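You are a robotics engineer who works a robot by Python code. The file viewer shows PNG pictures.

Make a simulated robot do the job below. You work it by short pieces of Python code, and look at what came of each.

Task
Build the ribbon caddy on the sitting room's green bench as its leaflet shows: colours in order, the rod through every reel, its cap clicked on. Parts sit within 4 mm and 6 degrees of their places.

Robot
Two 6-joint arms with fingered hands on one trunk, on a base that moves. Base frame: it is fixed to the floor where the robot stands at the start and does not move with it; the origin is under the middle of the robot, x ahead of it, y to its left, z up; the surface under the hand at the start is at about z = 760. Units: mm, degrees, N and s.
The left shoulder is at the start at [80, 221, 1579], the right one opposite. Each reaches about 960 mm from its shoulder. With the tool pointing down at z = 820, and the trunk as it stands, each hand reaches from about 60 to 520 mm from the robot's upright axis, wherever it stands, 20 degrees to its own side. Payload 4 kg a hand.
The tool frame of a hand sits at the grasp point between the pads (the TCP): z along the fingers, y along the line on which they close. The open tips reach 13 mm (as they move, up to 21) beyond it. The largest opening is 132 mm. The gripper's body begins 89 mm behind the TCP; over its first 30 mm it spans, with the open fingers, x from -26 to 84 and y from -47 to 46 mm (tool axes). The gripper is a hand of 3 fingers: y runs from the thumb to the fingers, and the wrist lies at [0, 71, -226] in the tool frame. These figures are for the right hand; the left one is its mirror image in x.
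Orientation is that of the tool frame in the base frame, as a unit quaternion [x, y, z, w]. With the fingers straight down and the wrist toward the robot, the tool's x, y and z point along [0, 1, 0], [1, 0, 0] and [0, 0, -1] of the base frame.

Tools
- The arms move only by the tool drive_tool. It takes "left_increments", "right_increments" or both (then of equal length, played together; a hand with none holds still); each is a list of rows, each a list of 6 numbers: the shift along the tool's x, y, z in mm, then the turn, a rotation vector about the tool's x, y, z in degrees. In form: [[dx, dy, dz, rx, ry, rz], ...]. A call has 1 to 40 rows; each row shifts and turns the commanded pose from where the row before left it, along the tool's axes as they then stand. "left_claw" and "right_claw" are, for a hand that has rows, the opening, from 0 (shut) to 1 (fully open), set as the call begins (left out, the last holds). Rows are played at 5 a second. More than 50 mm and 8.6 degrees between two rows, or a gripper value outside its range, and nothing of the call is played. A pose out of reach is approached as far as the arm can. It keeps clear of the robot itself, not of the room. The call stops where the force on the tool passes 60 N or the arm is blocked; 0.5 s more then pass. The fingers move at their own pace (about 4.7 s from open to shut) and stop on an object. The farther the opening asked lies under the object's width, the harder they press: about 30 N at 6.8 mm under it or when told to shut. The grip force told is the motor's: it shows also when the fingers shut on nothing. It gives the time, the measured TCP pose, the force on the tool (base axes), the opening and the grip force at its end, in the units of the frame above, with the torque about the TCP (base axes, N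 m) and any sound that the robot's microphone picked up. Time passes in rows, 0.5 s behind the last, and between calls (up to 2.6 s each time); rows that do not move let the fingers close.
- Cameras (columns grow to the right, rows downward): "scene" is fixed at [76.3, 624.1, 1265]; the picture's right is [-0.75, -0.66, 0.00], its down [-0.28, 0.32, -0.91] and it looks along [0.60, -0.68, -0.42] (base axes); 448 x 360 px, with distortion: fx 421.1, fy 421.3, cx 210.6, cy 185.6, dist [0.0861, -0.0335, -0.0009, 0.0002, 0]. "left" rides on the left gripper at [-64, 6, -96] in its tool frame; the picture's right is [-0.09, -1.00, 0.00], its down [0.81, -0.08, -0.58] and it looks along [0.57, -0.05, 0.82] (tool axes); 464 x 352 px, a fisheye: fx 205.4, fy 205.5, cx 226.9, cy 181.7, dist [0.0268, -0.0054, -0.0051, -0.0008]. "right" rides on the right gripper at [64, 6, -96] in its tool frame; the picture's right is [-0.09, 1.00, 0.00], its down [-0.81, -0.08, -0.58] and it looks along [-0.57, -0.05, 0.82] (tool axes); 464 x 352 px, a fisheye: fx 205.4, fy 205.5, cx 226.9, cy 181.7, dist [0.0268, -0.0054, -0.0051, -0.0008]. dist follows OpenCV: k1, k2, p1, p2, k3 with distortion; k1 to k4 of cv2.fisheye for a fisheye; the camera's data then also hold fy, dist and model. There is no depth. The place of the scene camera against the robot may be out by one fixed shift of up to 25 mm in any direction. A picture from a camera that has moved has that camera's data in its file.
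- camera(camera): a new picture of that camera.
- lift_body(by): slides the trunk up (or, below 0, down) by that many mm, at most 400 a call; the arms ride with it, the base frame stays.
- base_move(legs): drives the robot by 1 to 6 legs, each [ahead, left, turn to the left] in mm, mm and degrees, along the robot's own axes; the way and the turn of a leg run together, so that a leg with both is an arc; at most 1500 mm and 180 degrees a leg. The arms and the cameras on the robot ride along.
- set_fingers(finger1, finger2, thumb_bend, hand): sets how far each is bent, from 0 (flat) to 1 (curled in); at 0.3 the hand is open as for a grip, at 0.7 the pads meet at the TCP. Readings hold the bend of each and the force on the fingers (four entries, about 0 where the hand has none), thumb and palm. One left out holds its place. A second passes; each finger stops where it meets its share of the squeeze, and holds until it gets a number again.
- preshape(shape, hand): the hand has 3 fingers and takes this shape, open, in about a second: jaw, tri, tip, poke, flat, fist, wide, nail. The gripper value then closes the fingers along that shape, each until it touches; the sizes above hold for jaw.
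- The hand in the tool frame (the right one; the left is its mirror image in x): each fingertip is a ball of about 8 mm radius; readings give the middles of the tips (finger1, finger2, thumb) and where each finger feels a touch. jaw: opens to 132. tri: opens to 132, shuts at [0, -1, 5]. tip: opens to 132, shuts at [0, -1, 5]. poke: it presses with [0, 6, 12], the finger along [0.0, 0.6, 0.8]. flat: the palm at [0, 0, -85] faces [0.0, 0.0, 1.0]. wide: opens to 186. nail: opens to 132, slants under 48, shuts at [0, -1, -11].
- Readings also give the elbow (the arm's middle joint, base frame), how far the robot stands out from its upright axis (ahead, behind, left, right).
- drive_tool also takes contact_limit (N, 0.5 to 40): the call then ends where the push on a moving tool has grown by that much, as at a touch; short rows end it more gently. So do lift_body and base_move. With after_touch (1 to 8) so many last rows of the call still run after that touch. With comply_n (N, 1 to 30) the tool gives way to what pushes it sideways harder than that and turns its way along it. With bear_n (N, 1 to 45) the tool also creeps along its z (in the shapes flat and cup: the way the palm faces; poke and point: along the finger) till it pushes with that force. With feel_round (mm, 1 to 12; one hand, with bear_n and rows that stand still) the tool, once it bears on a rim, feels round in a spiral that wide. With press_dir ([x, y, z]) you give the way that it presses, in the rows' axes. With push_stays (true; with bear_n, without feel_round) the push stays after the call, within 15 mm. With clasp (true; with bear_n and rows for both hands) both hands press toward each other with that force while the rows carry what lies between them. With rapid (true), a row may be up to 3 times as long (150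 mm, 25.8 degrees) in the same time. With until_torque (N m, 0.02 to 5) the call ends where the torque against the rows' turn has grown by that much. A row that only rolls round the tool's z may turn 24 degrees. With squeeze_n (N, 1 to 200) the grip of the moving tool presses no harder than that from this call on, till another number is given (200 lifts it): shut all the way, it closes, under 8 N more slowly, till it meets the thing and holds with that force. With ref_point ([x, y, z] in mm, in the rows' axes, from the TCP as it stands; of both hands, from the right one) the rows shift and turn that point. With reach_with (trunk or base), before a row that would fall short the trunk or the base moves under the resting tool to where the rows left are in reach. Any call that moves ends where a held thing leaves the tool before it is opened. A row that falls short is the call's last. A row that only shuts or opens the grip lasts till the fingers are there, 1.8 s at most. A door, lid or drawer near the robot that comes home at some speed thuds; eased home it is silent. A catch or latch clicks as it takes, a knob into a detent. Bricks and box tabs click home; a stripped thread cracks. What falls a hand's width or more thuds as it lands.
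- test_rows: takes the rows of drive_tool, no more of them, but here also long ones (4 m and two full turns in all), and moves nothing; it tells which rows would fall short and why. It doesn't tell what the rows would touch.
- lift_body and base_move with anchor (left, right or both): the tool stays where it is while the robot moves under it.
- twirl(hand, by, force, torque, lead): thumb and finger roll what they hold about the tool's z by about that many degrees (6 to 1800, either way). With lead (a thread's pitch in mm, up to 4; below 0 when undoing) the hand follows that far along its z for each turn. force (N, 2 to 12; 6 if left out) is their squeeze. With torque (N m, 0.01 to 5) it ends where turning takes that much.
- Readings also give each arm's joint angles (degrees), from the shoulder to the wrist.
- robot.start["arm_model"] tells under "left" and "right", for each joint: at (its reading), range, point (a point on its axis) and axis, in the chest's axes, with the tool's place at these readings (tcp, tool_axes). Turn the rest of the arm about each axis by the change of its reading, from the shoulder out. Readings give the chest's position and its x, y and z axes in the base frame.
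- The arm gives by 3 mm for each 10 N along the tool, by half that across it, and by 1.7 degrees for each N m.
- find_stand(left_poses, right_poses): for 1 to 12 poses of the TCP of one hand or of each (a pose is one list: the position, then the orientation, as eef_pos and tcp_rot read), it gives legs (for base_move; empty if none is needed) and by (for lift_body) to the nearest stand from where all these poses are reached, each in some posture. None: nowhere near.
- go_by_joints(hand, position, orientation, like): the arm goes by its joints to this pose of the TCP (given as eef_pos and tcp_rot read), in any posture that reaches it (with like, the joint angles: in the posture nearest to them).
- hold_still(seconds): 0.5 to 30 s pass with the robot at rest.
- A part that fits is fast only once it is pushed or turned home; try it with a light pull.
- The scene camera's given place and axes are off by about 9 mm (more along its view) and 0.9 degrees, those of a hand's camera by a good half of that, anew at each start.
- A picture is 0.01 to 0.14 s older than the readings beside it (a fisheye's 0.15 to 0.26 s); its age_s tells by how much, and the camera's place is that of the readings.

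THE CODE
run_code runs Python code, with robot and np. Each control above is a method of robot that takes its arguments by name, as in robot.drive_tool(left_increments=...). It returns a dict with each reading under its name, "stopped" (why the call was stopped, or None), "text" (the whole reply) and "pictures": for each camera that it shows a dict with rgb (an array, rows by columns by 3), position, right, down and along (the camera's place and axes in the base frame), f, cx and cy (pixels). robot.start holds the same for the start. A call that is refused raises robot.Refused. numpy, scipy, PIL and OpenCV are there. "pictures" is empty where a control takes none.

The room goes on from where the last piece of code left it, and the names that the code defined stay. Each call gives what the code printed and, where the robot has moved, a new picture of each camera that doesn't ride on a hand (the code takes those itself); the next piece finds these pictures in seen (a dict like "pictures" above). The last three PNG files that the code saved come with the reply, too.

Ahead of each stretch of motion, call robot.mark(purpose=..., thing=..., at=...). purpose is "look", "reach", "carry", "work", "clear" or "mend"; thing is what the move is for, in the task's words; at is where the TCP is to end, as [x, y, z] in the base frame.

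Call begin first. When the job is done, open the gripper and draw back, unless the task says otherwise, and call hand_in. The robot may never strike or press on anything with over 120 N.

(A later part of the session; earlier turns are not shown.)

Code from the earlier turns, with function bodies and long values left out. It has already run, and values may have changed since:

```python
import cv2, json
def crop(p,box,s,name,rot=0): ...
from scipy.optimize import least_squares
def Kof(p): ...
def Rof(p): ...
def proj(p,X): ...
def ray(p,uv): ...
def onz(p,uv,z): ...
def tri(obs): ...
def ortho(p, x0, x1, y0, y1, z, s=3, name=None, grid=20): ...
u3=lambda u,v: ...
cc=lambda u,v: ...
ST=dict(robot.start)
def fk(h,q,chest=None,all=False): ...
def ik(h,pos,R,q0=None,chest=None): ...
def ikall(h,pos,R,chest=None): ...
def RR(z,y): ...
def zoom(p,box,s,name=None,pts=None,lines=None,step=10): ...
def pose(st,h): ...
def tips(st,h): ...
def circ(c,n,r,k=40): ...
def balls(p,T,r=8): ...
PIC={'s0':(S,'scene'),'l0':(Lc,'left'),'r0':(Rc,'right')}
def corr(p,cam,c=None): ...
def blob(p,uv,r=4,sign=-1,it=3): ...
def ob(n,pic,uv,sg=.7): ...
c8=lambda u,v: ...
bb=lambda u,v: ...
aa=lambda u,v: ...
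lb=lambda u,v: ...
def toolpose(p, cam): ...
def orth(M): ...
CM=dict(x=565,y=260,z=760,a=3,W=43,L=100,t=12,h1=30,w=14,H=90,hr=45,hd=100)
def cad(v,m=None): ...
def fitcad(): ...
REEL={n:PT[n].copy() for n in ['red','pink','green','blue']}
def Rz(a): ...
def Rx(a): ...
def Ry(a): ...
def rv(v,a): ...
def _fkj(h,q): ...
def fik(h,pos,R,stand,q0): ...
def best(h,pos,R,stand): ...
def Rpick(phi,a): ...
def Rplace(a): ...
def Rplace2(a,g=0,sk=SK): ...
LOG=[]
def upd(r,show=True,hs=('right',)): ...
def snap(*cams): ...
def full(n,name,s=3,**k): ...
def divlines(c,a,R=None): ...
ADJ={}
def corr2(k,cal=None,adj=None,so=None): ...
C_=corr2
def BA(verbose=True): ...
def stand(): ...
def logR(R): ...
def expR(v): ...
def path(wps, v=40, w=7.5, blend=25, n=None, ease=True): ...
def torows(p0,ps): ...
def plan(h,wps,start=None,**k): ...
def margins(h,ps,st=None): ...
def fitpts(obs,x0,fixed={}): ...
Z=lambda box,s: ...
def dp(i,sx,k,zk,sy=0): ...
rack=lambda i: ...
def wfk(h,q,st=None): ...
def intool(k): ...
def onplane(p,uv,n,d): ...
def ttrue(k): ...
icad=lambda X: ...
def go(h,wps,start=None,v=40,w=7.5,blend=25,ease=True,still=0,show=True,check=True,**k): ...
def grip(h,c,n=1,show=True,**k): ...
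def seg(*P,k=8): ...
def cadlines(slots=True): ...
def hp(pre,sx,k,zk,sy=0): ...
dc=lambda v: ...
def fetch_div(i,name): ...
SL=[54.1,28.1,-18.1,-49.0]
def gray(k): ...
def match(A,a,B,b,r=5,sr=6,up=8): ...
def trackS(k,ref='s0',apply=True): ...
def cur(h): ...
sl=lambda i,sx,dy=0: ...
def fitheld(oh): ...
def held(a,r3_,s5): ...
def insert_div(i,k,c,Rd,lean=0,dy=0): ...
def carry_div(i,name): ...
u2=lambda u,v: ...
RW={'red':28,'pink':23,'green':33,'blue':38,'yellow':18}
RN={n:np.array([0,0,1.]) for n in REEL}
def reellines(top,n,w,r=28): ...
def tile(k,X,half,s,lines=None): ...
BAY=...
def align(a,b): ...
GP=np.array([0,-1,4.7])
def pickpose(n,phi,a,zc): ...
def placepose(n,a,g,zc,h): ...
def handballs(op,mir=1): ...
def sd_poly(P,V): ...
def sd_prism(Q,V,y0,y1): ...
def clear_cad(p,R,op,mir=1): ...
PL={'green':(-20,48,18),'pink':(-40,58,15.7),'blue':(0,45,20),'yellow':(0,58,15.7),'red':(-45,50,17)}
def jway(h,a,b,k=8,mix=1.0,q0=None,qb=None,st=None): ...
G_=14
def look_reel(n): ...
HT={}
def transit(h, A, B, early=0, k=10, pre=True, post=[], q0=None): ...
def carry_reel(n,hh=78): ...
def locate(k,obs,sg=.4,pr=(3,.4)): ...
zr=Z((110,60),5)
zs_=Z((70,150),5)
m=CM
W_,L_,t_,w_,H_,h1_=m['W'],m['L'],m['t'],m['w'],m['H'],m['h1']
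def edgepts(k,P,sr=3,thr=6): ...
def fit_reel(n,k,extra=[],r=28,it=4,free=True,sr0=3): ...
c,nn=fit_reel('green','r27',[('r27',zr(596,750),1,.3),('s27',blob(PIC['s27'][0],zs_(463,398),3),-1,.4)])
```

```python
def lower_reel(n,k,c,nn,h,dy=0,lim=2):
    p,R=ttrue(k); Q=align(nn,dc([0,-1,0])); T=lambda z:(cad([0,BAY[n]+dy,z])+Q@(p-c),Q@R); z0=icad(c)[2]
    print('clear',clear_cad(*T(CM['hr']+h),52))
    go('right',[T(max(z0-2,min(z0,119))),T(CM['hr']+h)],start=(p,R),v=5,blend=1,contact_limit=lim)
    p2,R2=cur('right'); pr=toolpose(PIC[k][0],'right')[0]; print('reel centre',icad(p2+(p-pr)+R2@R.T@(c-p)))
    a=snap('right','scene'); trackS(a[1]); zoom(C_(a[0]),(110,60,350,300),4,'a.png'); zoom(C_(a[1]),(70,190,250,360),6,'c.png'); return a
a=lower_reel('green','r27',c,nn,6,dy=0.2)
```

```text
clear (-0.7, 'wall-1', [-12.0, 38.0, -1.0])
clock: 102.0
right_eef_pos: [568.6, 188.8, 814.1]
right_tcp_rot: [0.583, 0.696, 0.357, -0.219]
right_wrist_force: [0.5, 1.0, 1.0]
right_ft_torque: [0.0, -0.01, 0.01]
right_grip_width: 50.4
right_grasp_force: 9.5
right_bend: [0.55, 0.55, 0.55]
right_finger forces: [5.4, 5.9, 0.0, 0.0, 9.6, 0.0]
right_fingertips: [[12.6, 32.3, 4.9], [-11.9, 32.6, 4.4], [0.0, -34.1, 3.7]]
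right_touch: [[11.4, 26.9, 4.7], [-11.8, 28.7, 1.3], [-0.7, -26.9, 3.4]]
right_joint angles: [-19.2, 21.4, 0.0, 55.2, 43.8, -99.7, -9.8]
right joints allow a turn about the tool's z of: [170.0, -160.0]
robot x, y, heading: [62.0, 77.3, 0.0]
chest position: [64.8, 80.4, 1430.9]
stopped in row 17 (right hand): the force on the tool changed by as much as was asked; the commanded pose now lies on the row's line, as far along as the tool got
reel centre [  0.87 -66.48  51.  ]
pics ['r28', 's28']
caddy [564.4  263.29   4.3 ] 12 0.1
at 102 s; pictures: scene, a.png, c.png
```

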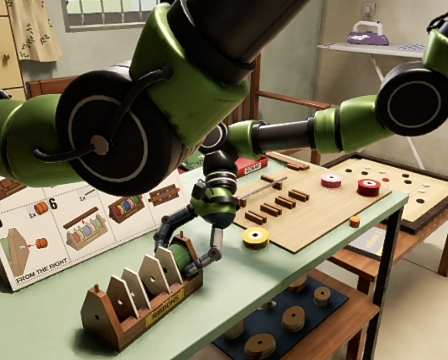

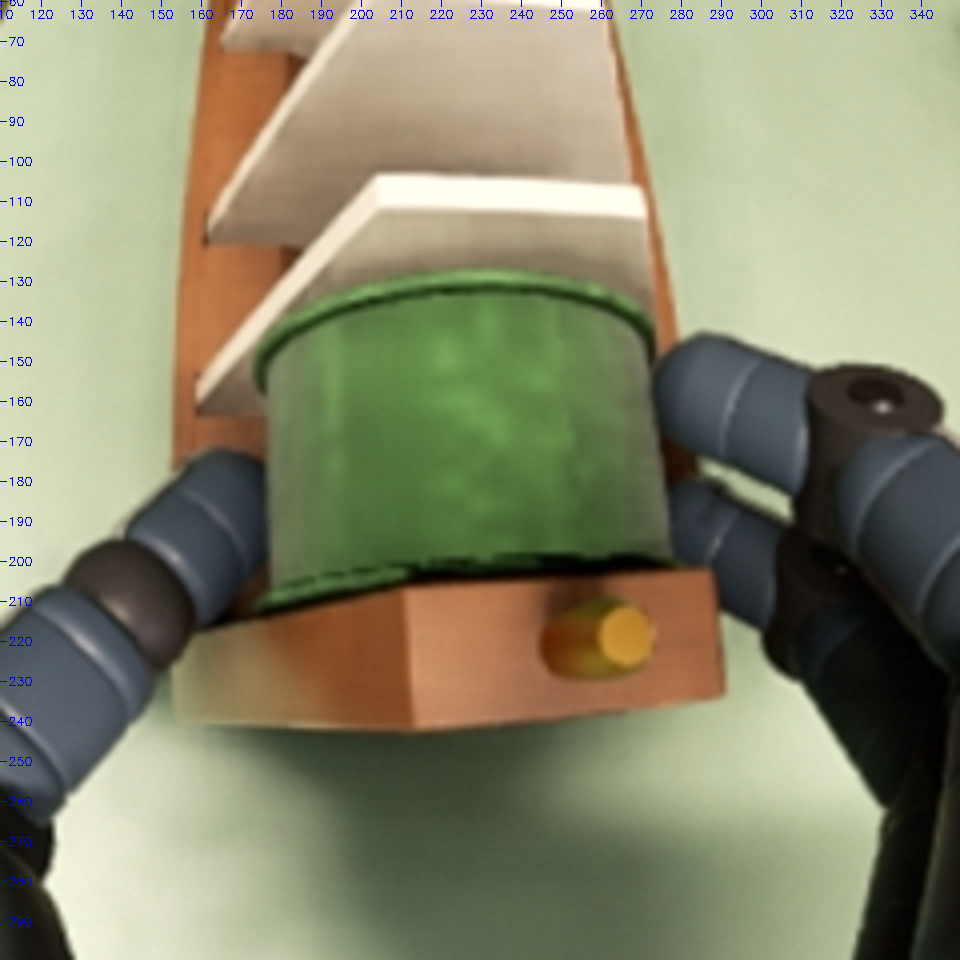

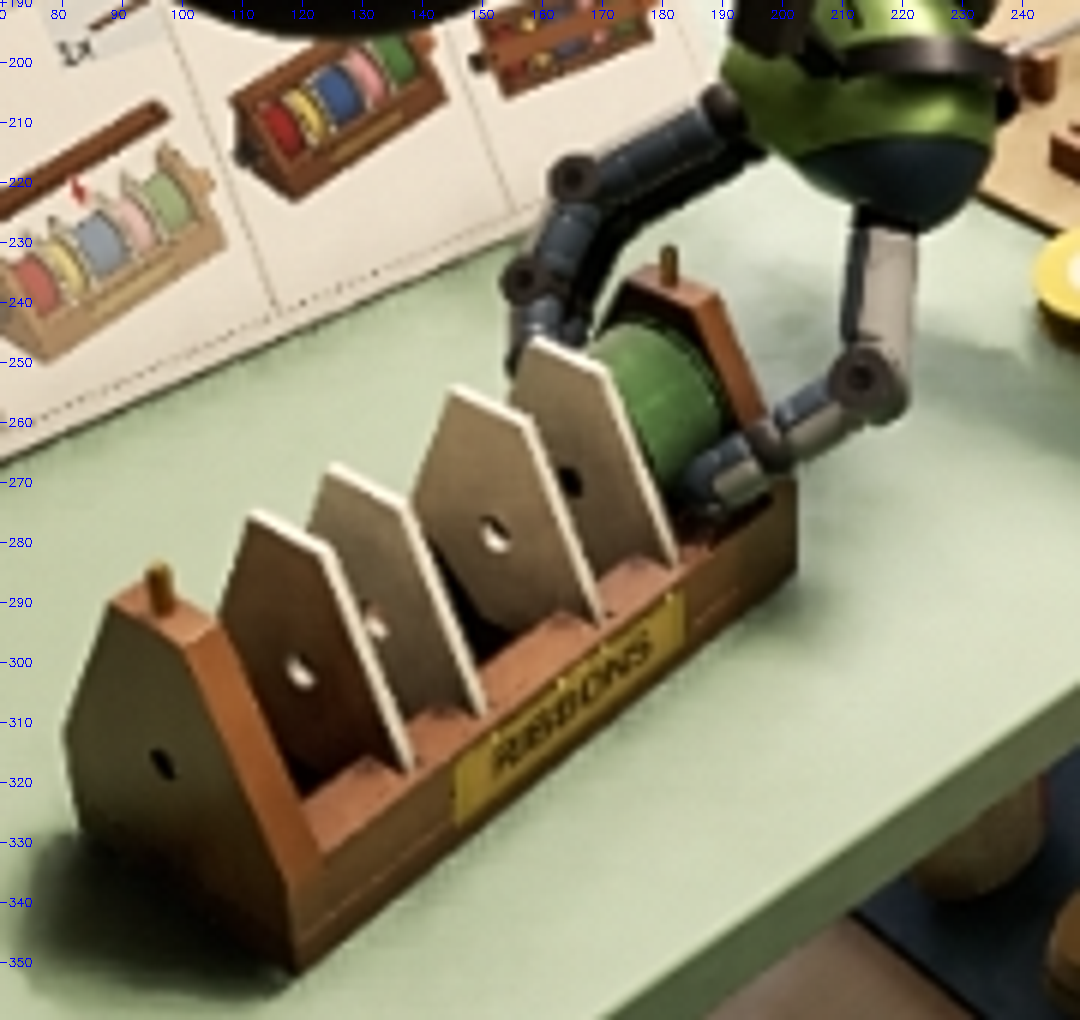

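```python
def release_reel(n):
    p,R=cur('right'); robot.mark(purpose='clear',thing=n+' reel',at=(p+[0,0,60]).tolist())
    r=grip('right',0.48,1,show=False); print(ST['right_grip_width'],ST['right_finger forces'],ST['right_wrist_force'],[l for l in r['text'].split('\n') if 'sound' in l or 'heard' in l])
def fetch_reel(n,up=32,op=0.6):
    gp,gR=pickpose(n,*PL[n]); p,R=cur('right'); q=icad(p)
    A=(cad([q[0],q[1]-30,128]),R); B=(gp+[0,0,70],gR)
    W,ps=transit('right',A,B,-1,post=[(gp+[0,0,up],gR)]); cl=[clear_cad(*q,min(80,63+4*i))[0] for i,q in enumerate(ps)]; print(cl)
    assert min(cl)>2
    robot.mark(purpose='reach',thing=n+' reel',at=gp.tolist())
    go('right',W,w=8.3,v=45,blend=20,right_claw=op,show=False); print(ST['stopped'],cur('right')[0]-gp)
    a=snap('right','scene'); trackS(a[1]); zoom(C_(a[1]),(70,220,220,360),7,'c.png'); zoom(C_(a[0]),(110,40,350,240),5,'a.png',lines=reellines(REEL[n],RN[n],RW[n])); return a
RW.update(green=34,pink=24,red=29,blue=39,yellow=19)
release_reel('green'); PL['pink']=(-25,56,16.5)
a=fetch_reel('pink')
```

```text
62.7 [0.0, 0.0, 0.1, 0.1, 2.7, 0.1] [1.4, 0.5, 2.1] []
bump 0 rows 18 margin 2
[4.3, 16.4, 34.1, 60.4, 93.4, 88.7, 84.9, 81.9, 79.8, 78.6, 78.2, 78.5, 79.4, 80.6, 82.1, 79.7, 55.6, 39.1]
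None [-2.11 -2.09 32.41]
pics ['r29', 's29']
caddy [564.38 263.31   4.29] 14 0.11
at 108 s; pictures: scene, c.png, a.png
```

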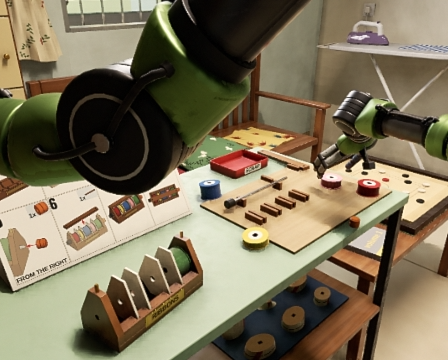

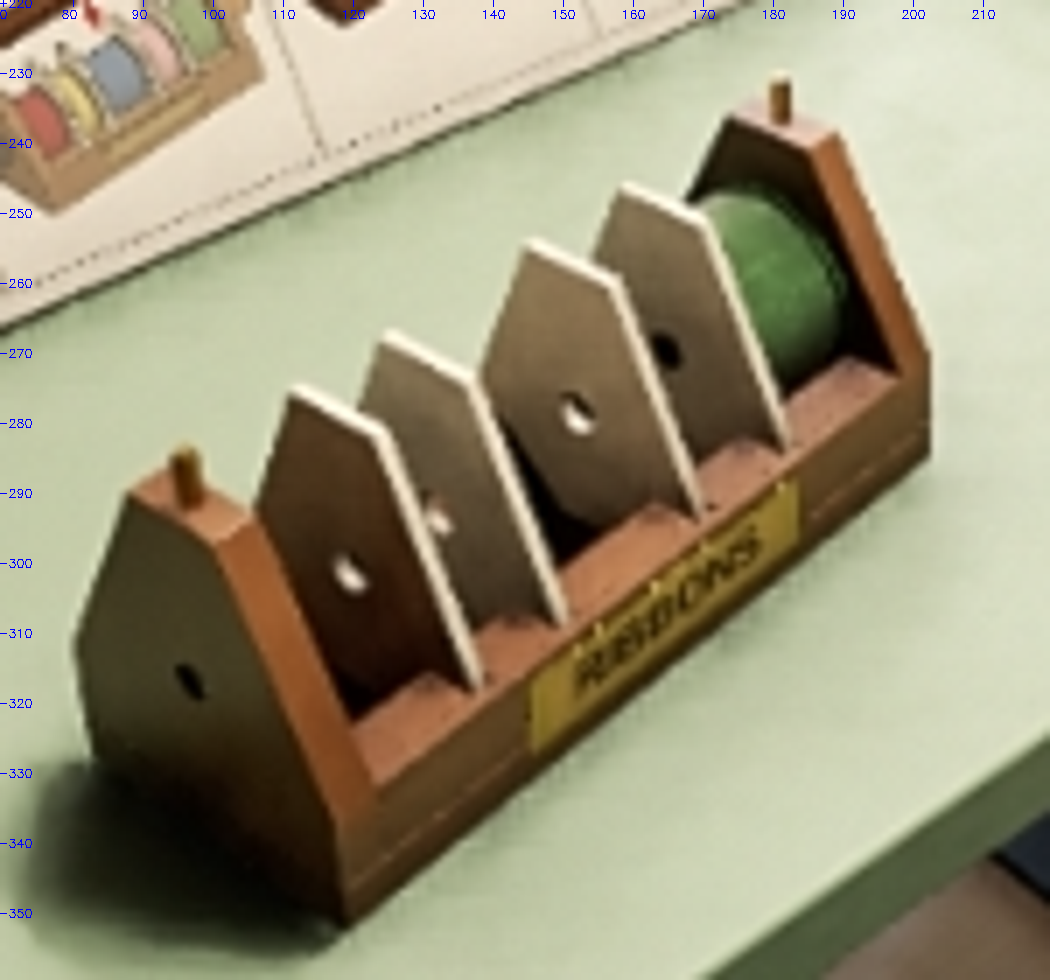

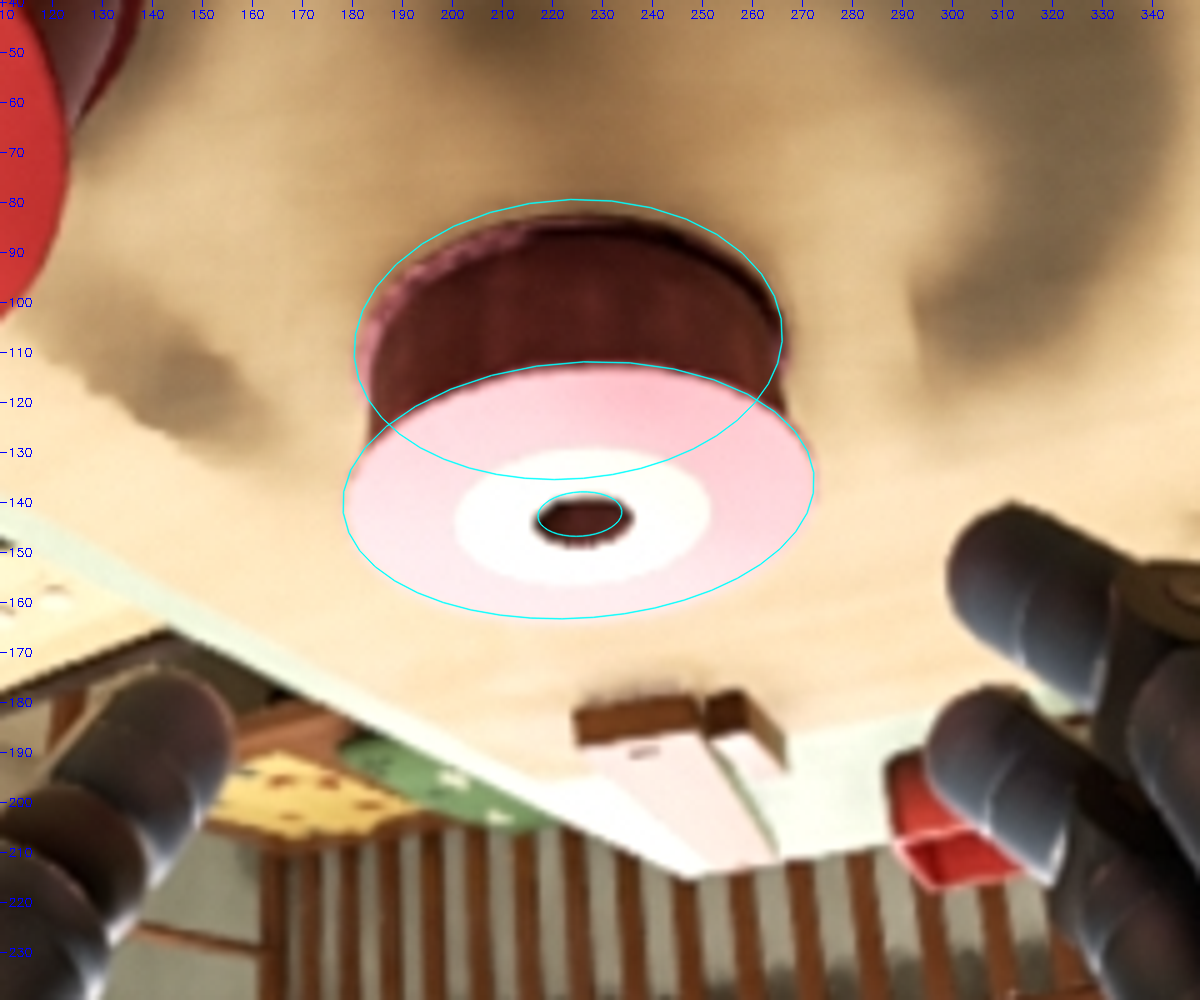

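```python
def fit_lying(n,k,extra=[],sr0=5,tilt=.3):
    cam=C_(k); top0=REEL[n]; n0=RN[n]; e1=cam['position']-top0; e1-=n0*(e1@n0); e1/=np.linalg.norm(e1); e2=np.cross(n0,e1)
    def rims(x):
        Q=expR(np.radians(x[3]*e1+x[4]*e2)); ring=lambda a,b,k:(28*(np.cos(np.radians(np.linspace(a,b,k)))[:,None]*e1+np.sin(np.radians(np.linspace(a,b,k)))[:,None]*e2))@Q.T
        return [top0+x[:3]+ring(-178,178,70),top0+x[:3]+ring(-80,80,35)-Q@n0*x[5]],Q@n0
    x=np.r_[0,0,0,0,0,RW[n]]
    for i in range(5):
        E=[edgepts(k,P,sr0 if i<2 else 2) for P in rims(x)[0]]
        f=lambda x:np.r_[np.concatenate([((proj(cam,P)-e[0])*e[1]).sum(1)[e[2]]/.5 for P,e in zip(rims(x)[0],E)]+[(proj(cam,top0+x[:3])-uv)/.3 for uv in extra]),(x[5]-RW[n])/1.5,x[:3]/5,x[3:5]/tilt]
        s=least_squares(f,x,loss='soft_l1'); x=s.x
    print('fit',x,np.sqrt(np.mean(s.fun**2)).round(2)); zoom(cam,(110,40,350,240),5,'b.png',lines=rims(x)[0],pts=[q for e in E for q in e[0][e[2]]]); return top0+x[:3],rims(x)[1],x[5]
zr=Z((110,40),5)
print(fit_lying('pink','r29',[zr(583,520)]))
```

```text
fit [ 0.72 -0.04  0.39 -0.15  0.63 22.8 ] 0.7
(array([ 555.16, -375.04,  790.74]), array([-0.01,  0.  ,  1.  ]), np.float64(22.802074444918283))
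at 108 s; pictures: b.png
```

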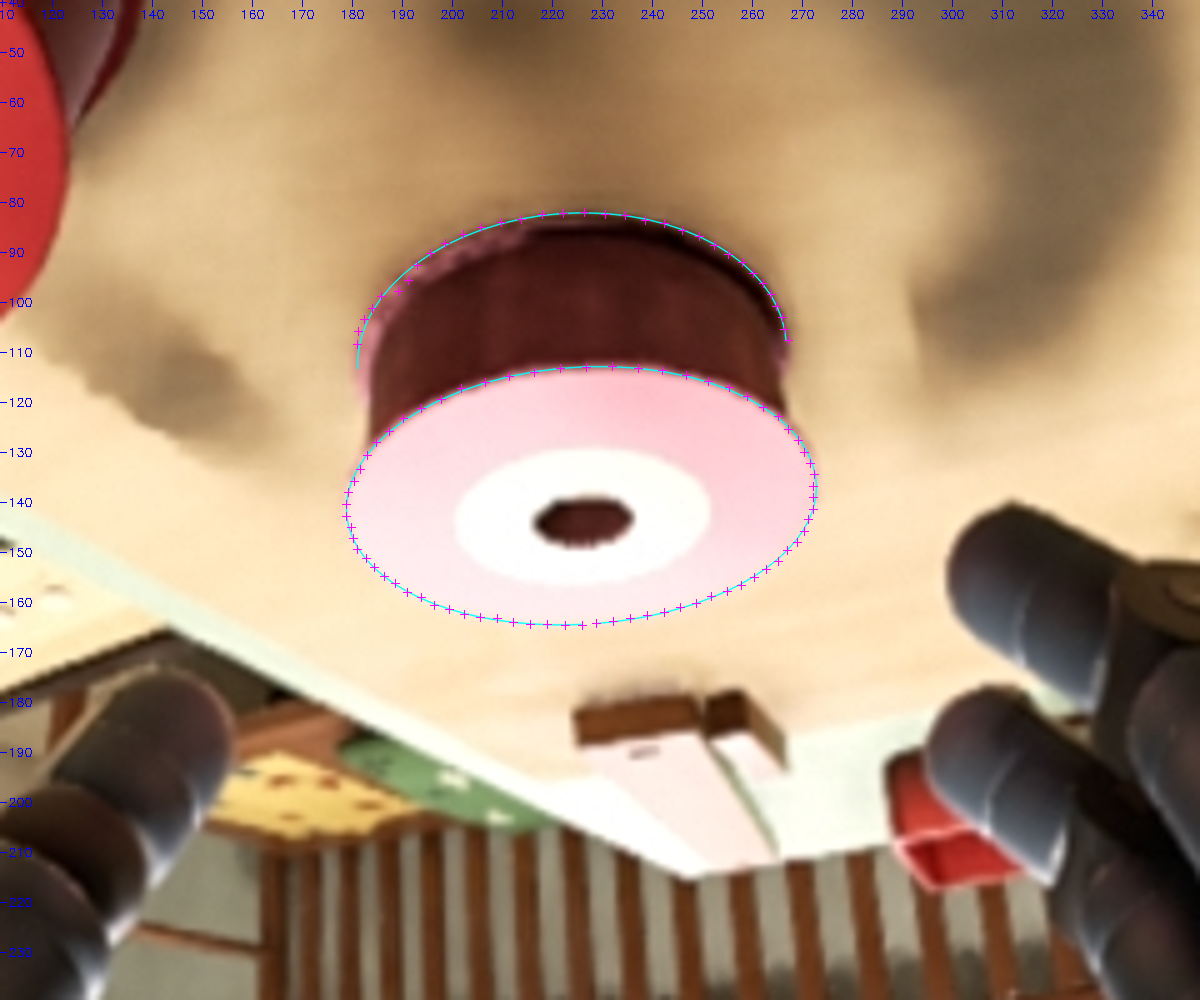

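```python
RW.update(green=33,pink=23,red=28,blue=38,yellow=18)
def grasp_reel(n,k,sq=10):
    gp,gR=pickpose(n,*PL[n])
    go('right',[(gp,gR)],start=ttrue(k),v=12,right_claw=0.53,show=False); print(cur('right')[0]-gp,ST['right_wrist_force'],ST['right_finger forces'])
    grip('right',0,2,squeeze_n=sq,show=False); print(ST['right_grip_width'],ST['right_finger forces'],ST['right_fingertips'],ST.get('right_touch'),ST['right_mean force'])
    a=snap('right'); zoom(C_(a[0]),(110,80,350,280),4,'d.png',lines=reellines(REEL[n],RN[n],RW[n])); return a
REEL['pink']=np.array([555.16,-375.04,790.8]); PL['pink']=(-25,58,15.6)
a=grasp_reel('pink','r29')
```

```text
[1.16 4.1  1.33] [-0.1, -0.4, 3.6] [3.7, 0.0, 0.0, 0.0, 0.0, 0.0]
51.1 [4.5, 6.2, 0.0, 0.0, 7.7, 0.0] [[11.7, 35.2, 4.6], [-11.9, 33.5, 5.0], [-1.1, -31.6, 3.5]] [[14.2, 33.0, 9.6], [-10.6, 28.7, 4.1], [-1.1, -25.1, 4.0]] [0.45, 0.69, 3.06]
pics ['r30']
at 111 s; pictures: scene, d.png
```

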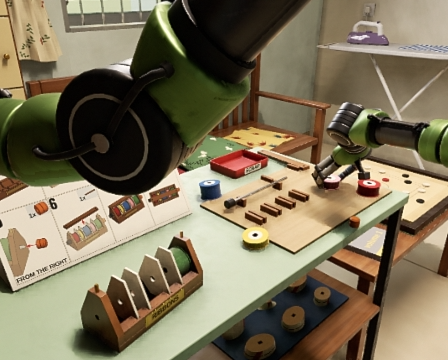

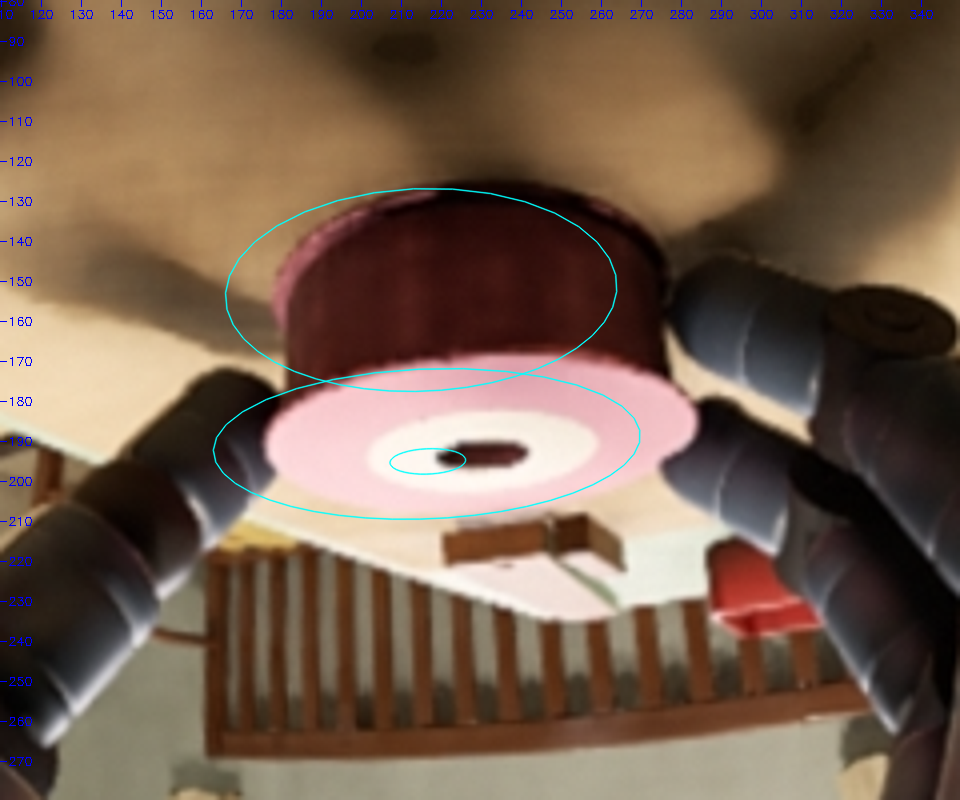

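```python
import re
for t in LOG[-7:]: print(re.findall(r'(?:right_eef_pos|chest position|chest axes): (.*)',t))
p,R=cur('right'); robot.mark(purpose='carry',thing='pink reel',at=placepose('pink',58,12,15.6,12)[0].tolist())
go('right',[(p+[0,0,2],R),(p+[0,0,25],R)],v=8,show=False); print(ST['right_grip_width'],ST['right_finger forces'],ST['right_fingertips'],ST.get('right_touch'))
a=snap('right'); nt=R.T@RN['pink']; HT['pink']=(np.array([0,1.5,4.7])+nt*(23-15.6),nt)
c,nn=fit_reel('pink',a[0],sr0=5); print(HT['pink'],nt)
```

```text
['[484.9, -167.8, 789.6]', '[62.5, 80.6, 1431.0]', '[[1.0, 0.0014, -0.0022], [-0.0014, 1.0, -0.0006], [0.0021, 0.0006, 1.0]]']
['[570.9, 192.0, 886.6]', '[64.5, 80.1, 1430.9]', '[[1.0, 0.0014, -0.003], [-0.0014, 1.0, -0.0011], [0.003, 0.0011, 1.0]]']
['[568.6, 188.8, 814.1]', '[64.8, 80.4, 1430.9]', '[[1.0, 0.0015, -0.0032], [-0.0015, 1.0, -0.0012], [0.0032, 0.0012, 1.0]]']
['[568.4, 186.8, 814.6]', '[64.4, 80.0, 1431.0]', '[[1.0, 0.0014, -0.0029], [-0.0014, 1.0, -0.001], [0.0029, 0.001, 1.0]]']
['[550.6, -375.7, 819.2]', '[63.8, 79.8, 1429.6]', '[[1.0, 0.0014, -0.0025], [-0.0014, 1.0, -0.0004], [0.0025, 0.0004, 1.0]]']
['[554.2, -369.2, 789.4]', '[63.4, 80.1, 1429.7]', '[[1.0, 0.0014, -0.0021], [-0.0014, 1.0, -0.0006], [0.0021, 0.0006, 1.0]]']
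['[553.9, -369.2, 788.5]', '[63.7, 80.2, 1429.6]', '[[1.0, 0.0014, -0.0024], [-0.0014, 1.0, -0.0006], [0.0024, 0.0006, 1.0]]']
50.9 [2.4, 6.8, 0.0, 0.0, 9.1, 0.0] [[11.7, 35.2, 5.0], [-11.9, 33.5, 5.0], [-1.1, -31.6, 3.5]] [[10.1, 28.0, 4.6], [-11.5, 28.6, 3.5], [-0.5, -25.8, 3.3]]
pics ['r31']
reel [ 0.22  0.43  0.37  0.57  1.76 21.81] rms 0.72 centre [ -54.21 -630.57   41.89] axis [-0.02  0.03  1.  ] bay -33.5
(array([-3.83,  2.13, -2.06]), array([-0.5 ,  0.01, -0.86])) [-0.53  0.   -0.85]
at 113 s; pictures: scene, b.png
```

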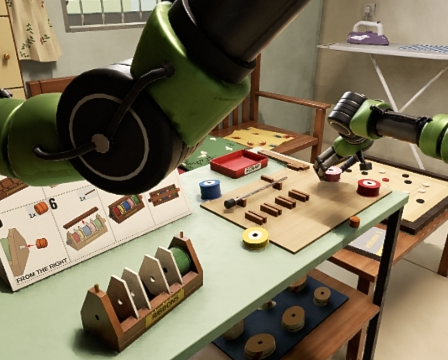

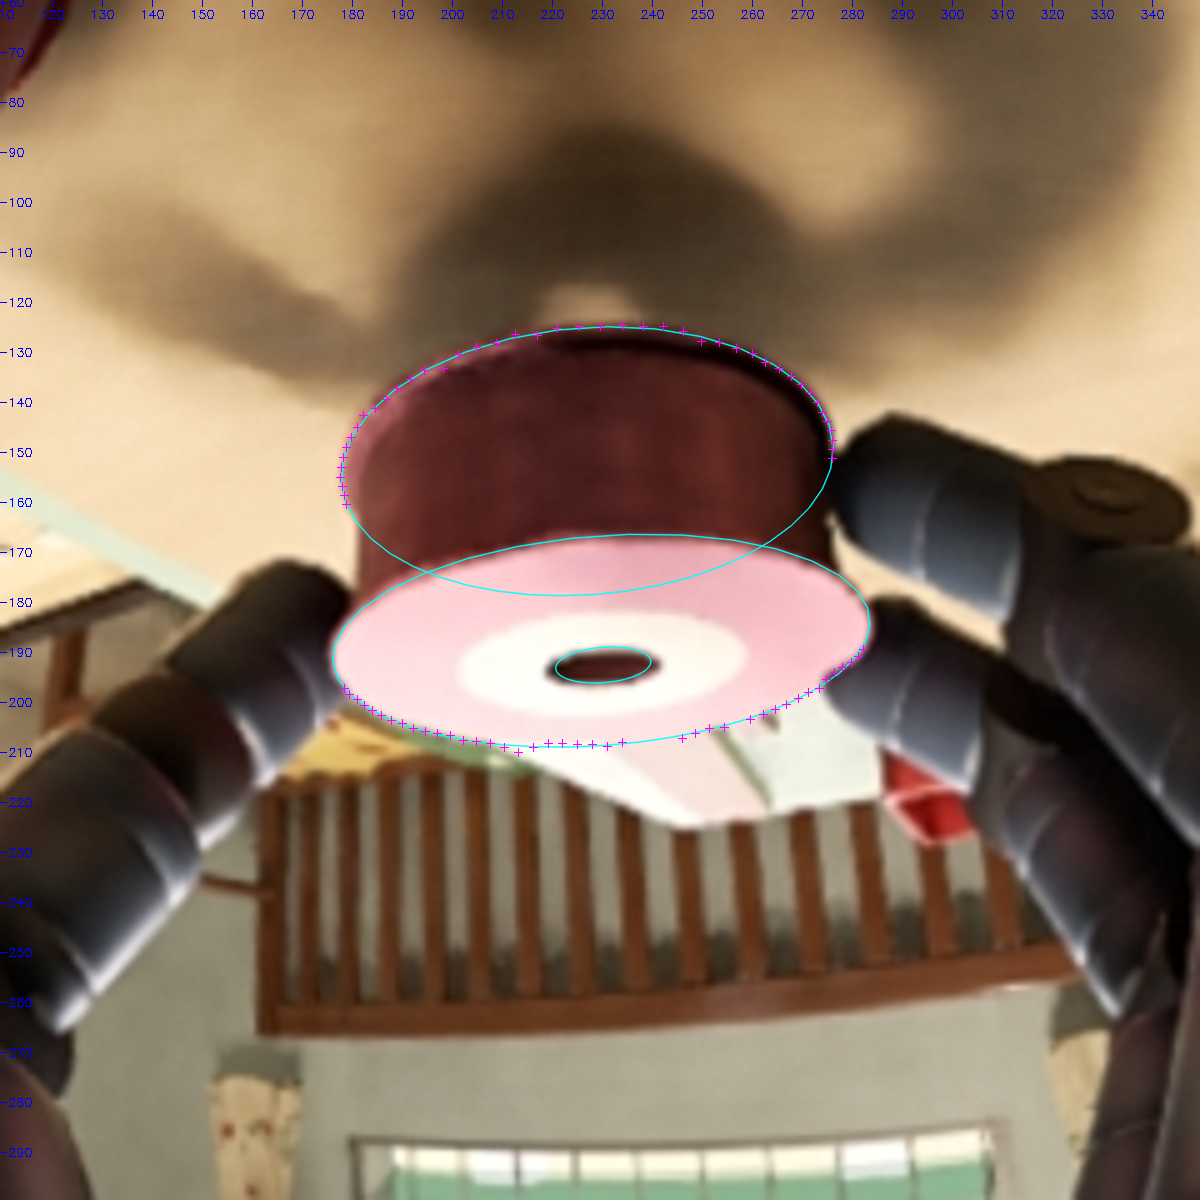

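```python
_path=path
def path(wps,v=40,w=7.5,blend=25,n=None,ease=True):
    ps=_path(wps,v,w,blend,n,ease)
    if v>=30 and n is None and len(ps)>3:   # soft landing
        a,b=ps[-2],ps[-1]; mix=lambda t:(a[0]*(1-t)+b[0]*t,a[1]@expR(t*logR(a[1].T@b[1]))); ps=ps[:-1]+[mix(.65),mix(.92),b]
    return ps
ERR={'left':np.zeros(3),'right':np.zeros(3)}
def go(h,wps,start=None,v=40,w=7.5,blend=25,ease=True,still=0,show=True,check=True,**k):
    c0=cur(h); s=c0 if start is None else start
    rows,ps=plan(h,wps,s,v=v,w=w,blend=blend,ease=ease); rows+=[[0]*6]*still
    if check:
        t=robot.test_rows(**{h+'_increments':rows})['text']
        if 'fall short' in t: print(t,margins(h,ps)); raise RuntimeError('short')
    r=upd(robot.drive_tool(**{h+'_increments':rows},**k),show,hs=(h,))
    e=(cur(h)[0]-c0[0])-(ps[-1][0]-s[0]); ERR[h]=np.zeros(3) if r['stopped'] else ERR[h]+e
    print('move err',e,'cum',ERR[h],'STOP' if r['stopped'] else ''); return r
def reelpose(n,a_,g,h):
    R=Rplace2(a_,g,0); R=align(R@HT[n][1],dc([0,-1,0]))@R
    return cad([0,BAY[n],CM['hr']+h])-R@(HT[n][0]-HT[n][1]*RW[n]/2),R
def carry_reel(n,g,lift=55,hh=78):
    phi,a_,zc=PL[n]; p,R=cur('right')
    A=(p+[0,0,lift],R); hp_,hR=reelpose(n,a_,g,hh); hp_=hp_+dc([-1,-2,0]); Cc=(hp_+dc([0,-4,99-hh]),hR)
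    print([(h,clear_cad(*reelpose(n,a_,g,h),51)[:2]) for h in (4,8,12,16,20,24)])
    W,ps=transit('right',A,Cc,1,post=[(hp_,hR)])
    cl=[clear_cad(*q,54)[0] for q in ps]; Q=np.array([icad(q[0]+q[1]@GP) for q in ps]); print(min(cl),Q[-12:,1:].round().tolist())
    assert min(cl)>5 and all(q[2]>135 for q in Q if -120<q[1]<-68)
    robot.mark(purpose='carry',thing=n+' reel',at=reelpose(n,a_,g,10)[0].tolist())
    go('right',W,w=8.3,v=45,blend=20,show=False); print(ST['right_finger forces'])
    a=snap('right','scene'); zoom(C_(a[0]),(110,60,350,320),5,'a.png'); zoom(C_(a[1]),(70,150,270,360),5,'c.png'); return a
a=carry_reel('pink',10,35)
```

```text
[(4, (-6.7, 'd4')), (8, (-5.2, 'd4')), (12, (-3.9, 'd4')), (16, (-2.9, 'd4')), (20, (-1.6, 'd4')), (24, (-0.2, 'd4'))]
bump 0 rows 19 margin 3
27.1 [[-371.0, 127.0], [-328.0, 131.0], [-285.0, 134.0], [-242.0, 137.0], [-199.0, 139.0], [-157.0, 141.0], [-114.0, 142.0], [-72.0, 142.0], [-43.0, 138.0], [-41.0, 127.0], [-40.0, 123.0], [-39.0, 122.0]]
move err [ 1.09 -0.98 -0.59] cum [ 1.09 -0.98 -0.59] 
[2.4, 6.7, 0.1, 0.0, 9.1, 0.0]
pics ['r32', 's32']
at 118 s; pictures: scene, a.png, c.png
```

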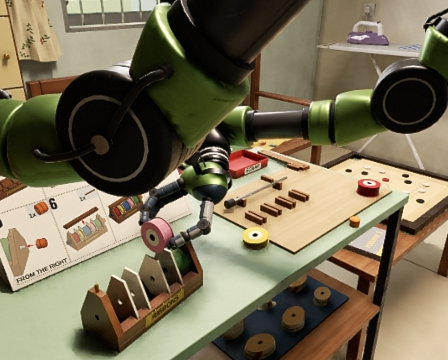

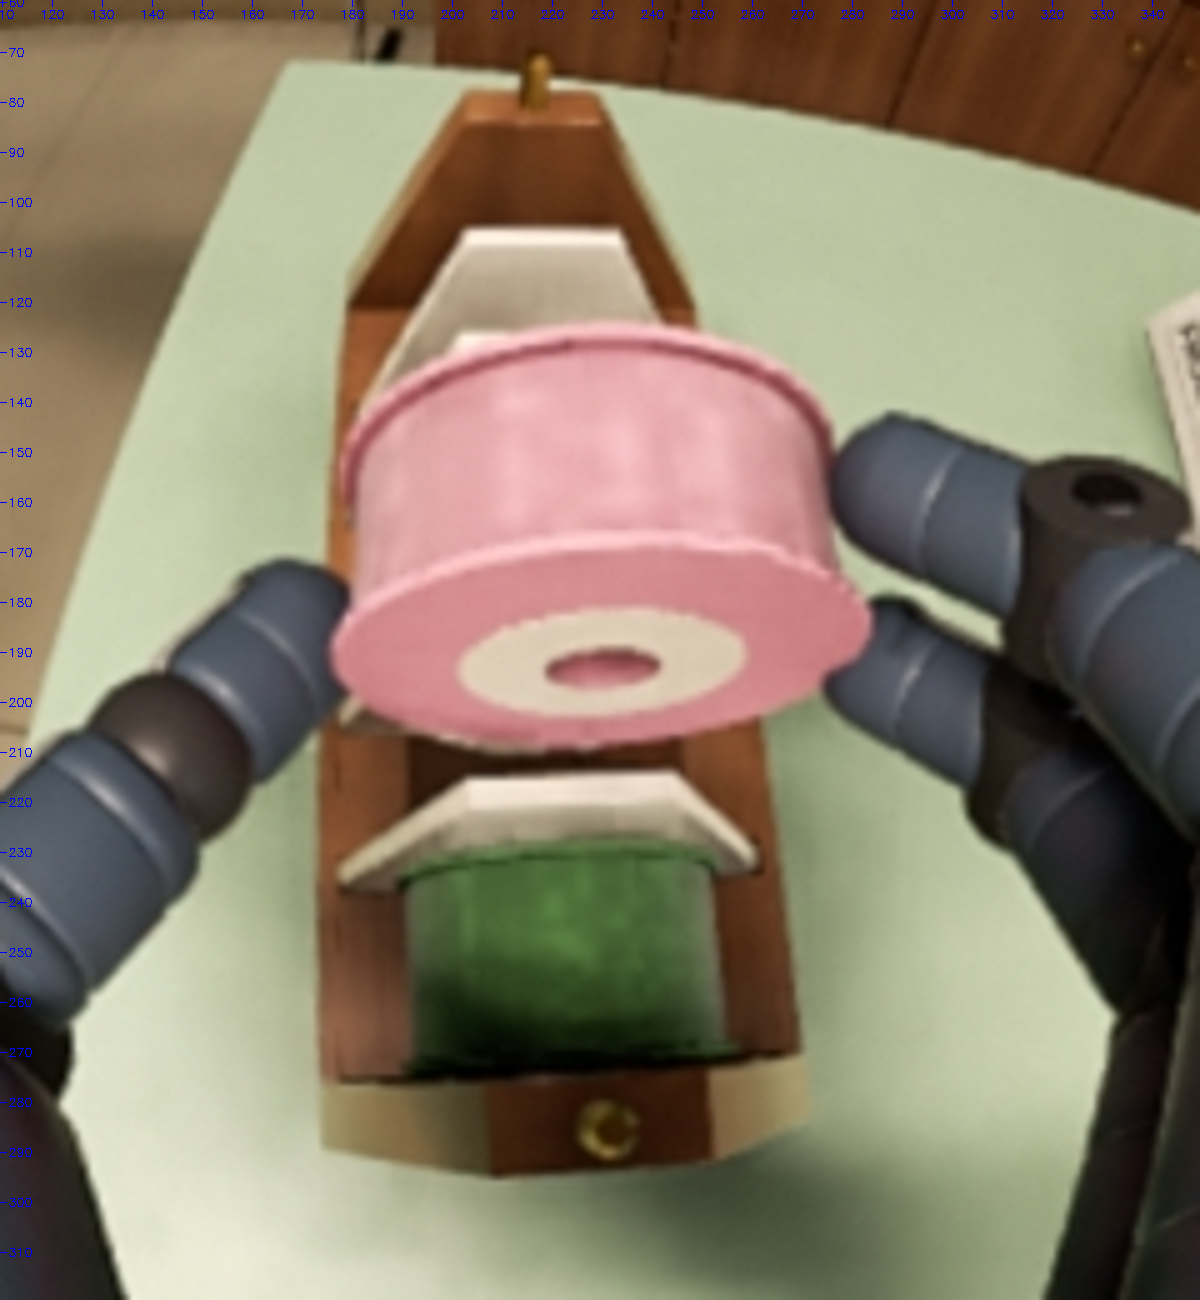

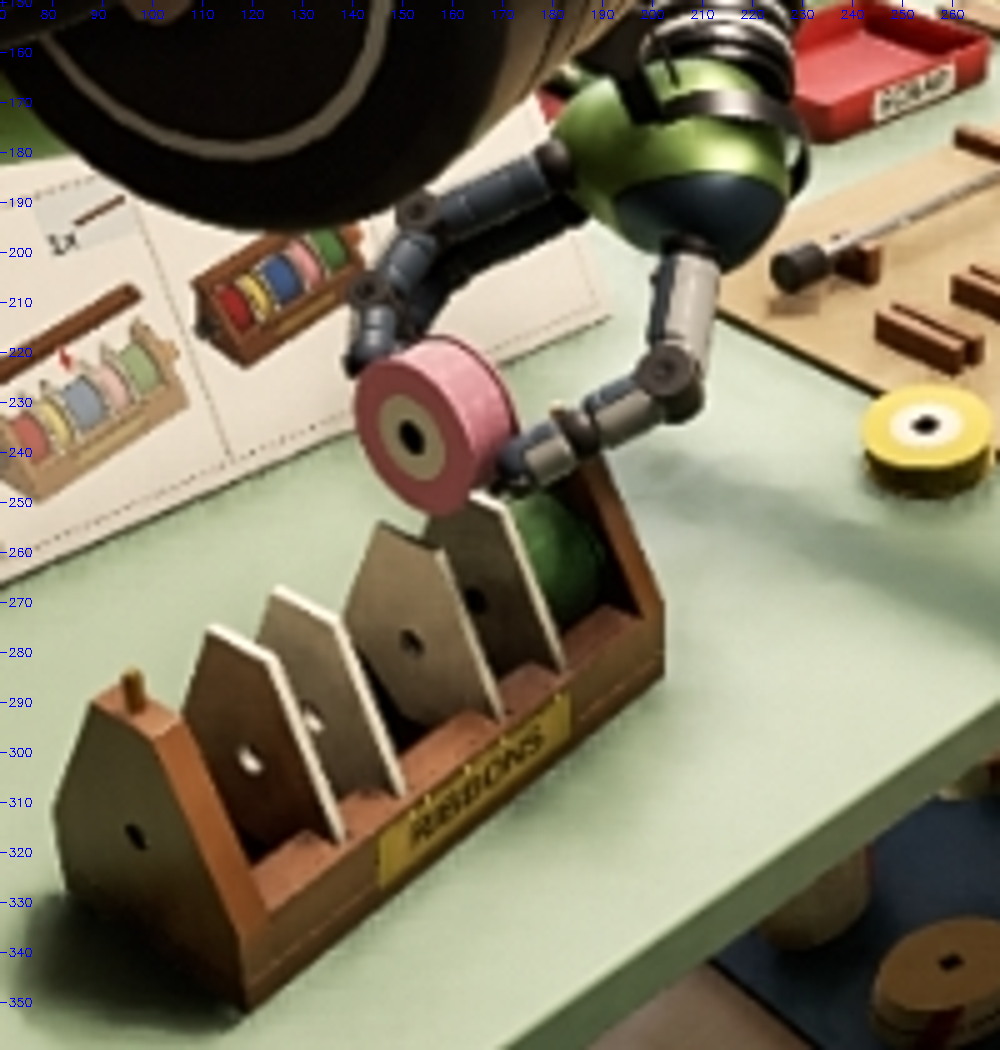

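```python
zr=Z((110,60),5); zs_=Z((70,150),5); m=CM
LM=lambda:dict(dR=cad([0,-L_+t_/2,m['hd']]),dL=cad([0,L_-t_/2,m['hd']]),Rni=cad([-W_,-L_+t_,h1_]),Rno=cad([-W_,-L_,h1_]),Rfi=cad([W_,-L_+t_,h1_]),Rfo=cad([W_,-L_,h1_]),Rtno=cad([-w_,-L_,H_]),Rtfo=cad([w_,-L_,H_]),Rtni=cad([-w_,-L_+t_,H_]),Rtfi=cad([w_,-L_+t_,H_]),Lni=cad([-W_,L_-t_,h1_]),Lfi=cad([W_,L_-t_,h1_]),Ltni=cad([-w_,L_-t_,H_]),Ltfi=cad([w_,L_-t_,H_]))
def loc(k,**o): locate(k,[(zr(*uv),LM()[n]) for n,uv in o.items()])
loc('r32',dR=(609,1133),dL=(538,60),Rni=(320,1083),Rno=(321,1147),Rfi=(803,1051),Rfo=(813,1113),Rtno=(494,1178),Rtfo=(716,1161),Lni=(346,308),Lfi=(695,308),Ltni=(463,122),Ltfi=(601,125))
c,nn=fit_reel('pink','r32',[('r32',zr(603,669),1,.3),('s32',blob(PIC['s32'][0],zs_(412,436),3),-1,.4)])
print('d4 top',icad(onz(C_('r32'),[zr(468,777),zr(676,771)],CM['z']+88)))
def minh(n,a_,g,dx):
    for h in range(0,40):
        p,R=reelpose(n,a_,g,h)
        if clear_cad(p+dc([dx,0,0])+R@[0,np.mean(np.array(ST['right_fingertips'])[1:,1]),0],R,50)[0]>=0: return h
for g in (5,10,15,20): print(g,[minh('pink',58,g,dx) for dx in (-6,-4,-2,0,2,4)])
```

```text
adj [-0.27 -2.5   0.64  0.03  0.01 -0.03] res [ 0.7 -0.5 -0.5 -0.3  0.8  0.5  1.1  0.5 -0.4  0.9 -1.2  0.7 -0.4 -0.1 -0.2 -0.3  0.1 -0.1 -0.1 -0.4  0.4  0.1  0.  -0.2]
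reel [-0.34  0.61 -0.8  -0.09  0.23 22.94] rms 1.03 centre [ -0.01 -33.72 120.92] axis [-0. -1. -0.] bay -33.5
d4 top [[-14.53 -47.05  88.  ]
 [ 13.6  -47.41  88.  ]]
5 [None, 36, 32, 27, 23, 18]
10 [37, 32, 28, 23, 18, 20]
15 [33, 29, 24, 20, 19, 24]
20 [30, 26, 21, 20, 24, 29]
at 118 s; pictures: b.png
```

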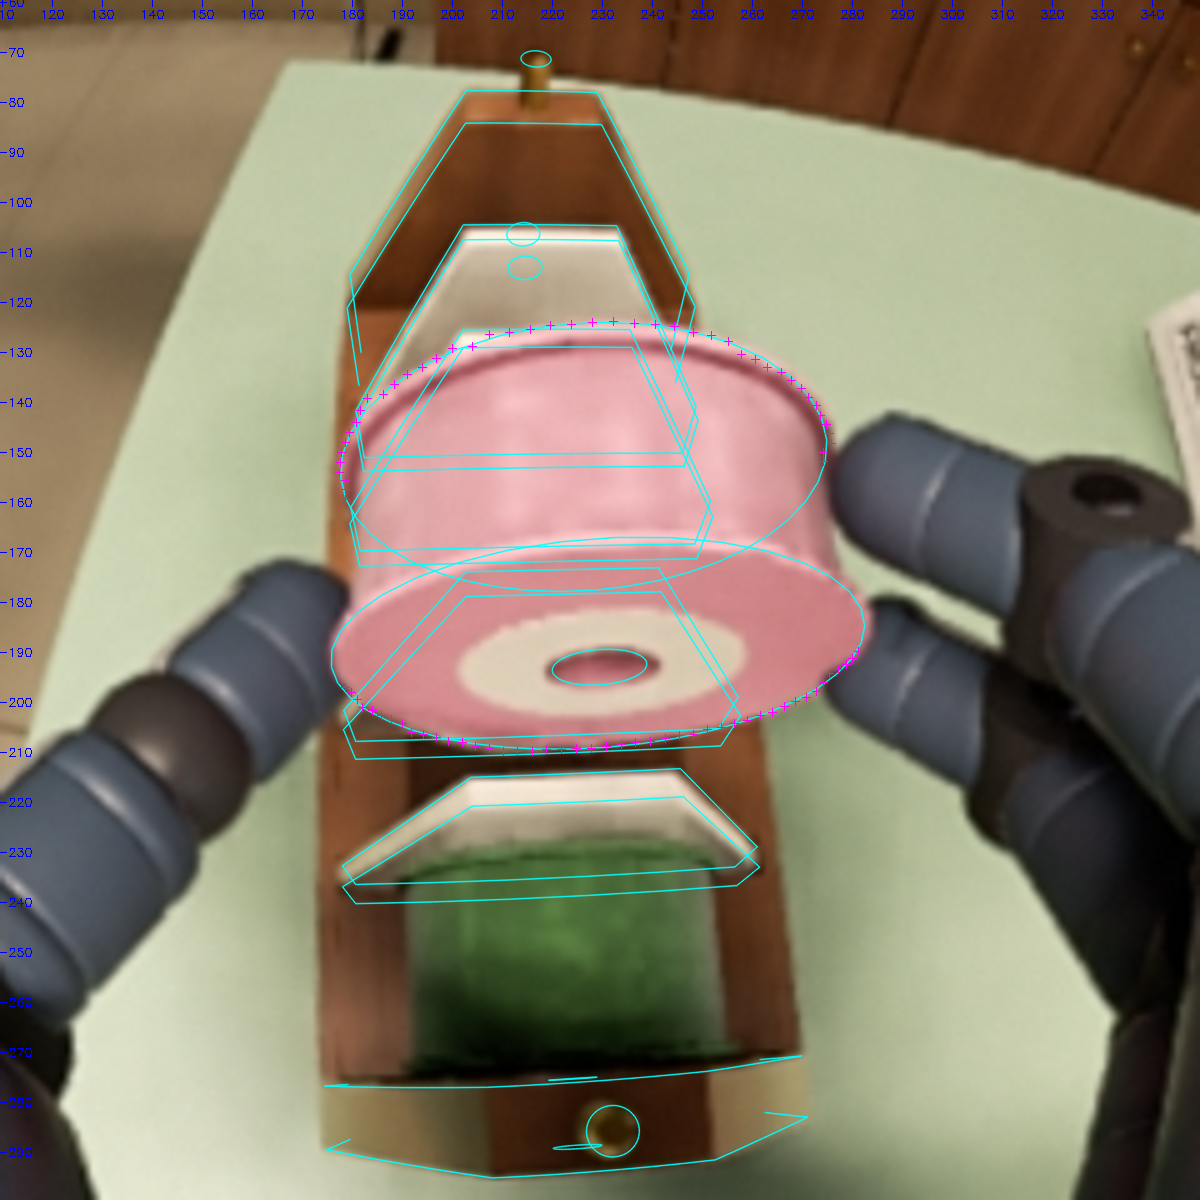

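```python
def lower_reel(n,k,c,nn,h,dy=0,dx=0,lim=2):
    p,R=ttrue(k); Q=align(nn,dc([0,-1,0])); T=lambda z:(cad([dx,BAY[n]+dy,z])+Q@(p-c),Q@R); z0=icad(c)[2]; pr=cur('right')[0]
    go('right',[T(max(z0-2,min(z0,119))),T(CM['hr']+h)],start=(p,R),v=5,blend=1,contact_limit=lim,show=False); print(ST['right_wrist_force'],ST['right_finger forces'])
    p2,R2=cur('right'); print('reel centre',icad(p2+(p-pr)+R2@R.T@(c-p)))
    a=snap('right','scene'); trackS(a[1]); zoom(C_(a[0]),(110,60,350,300),4,'a.png'); zoom(C_(a[1]),(70,190,250,360),6,'c.png'); return a
a=lower_reel('pink','r32',c,nn,17,dy=0.2,dx=2.5)
```

```text
move err [-1.77 -0.63  0.78] cum [-0.68 -1.61  0.2 ] 
[-0.7, -0.1, -0.4] [2.5, 6.7, 0.1, 0.1, 9.2, 0.1]
reel centre [  0.67 -33.86  61.94]
pics ['r33', 's33']
caddy [564.43 263.27   4.3 ] 13 0.11
at 121 s; pictures: scene, a.png, c.png
```

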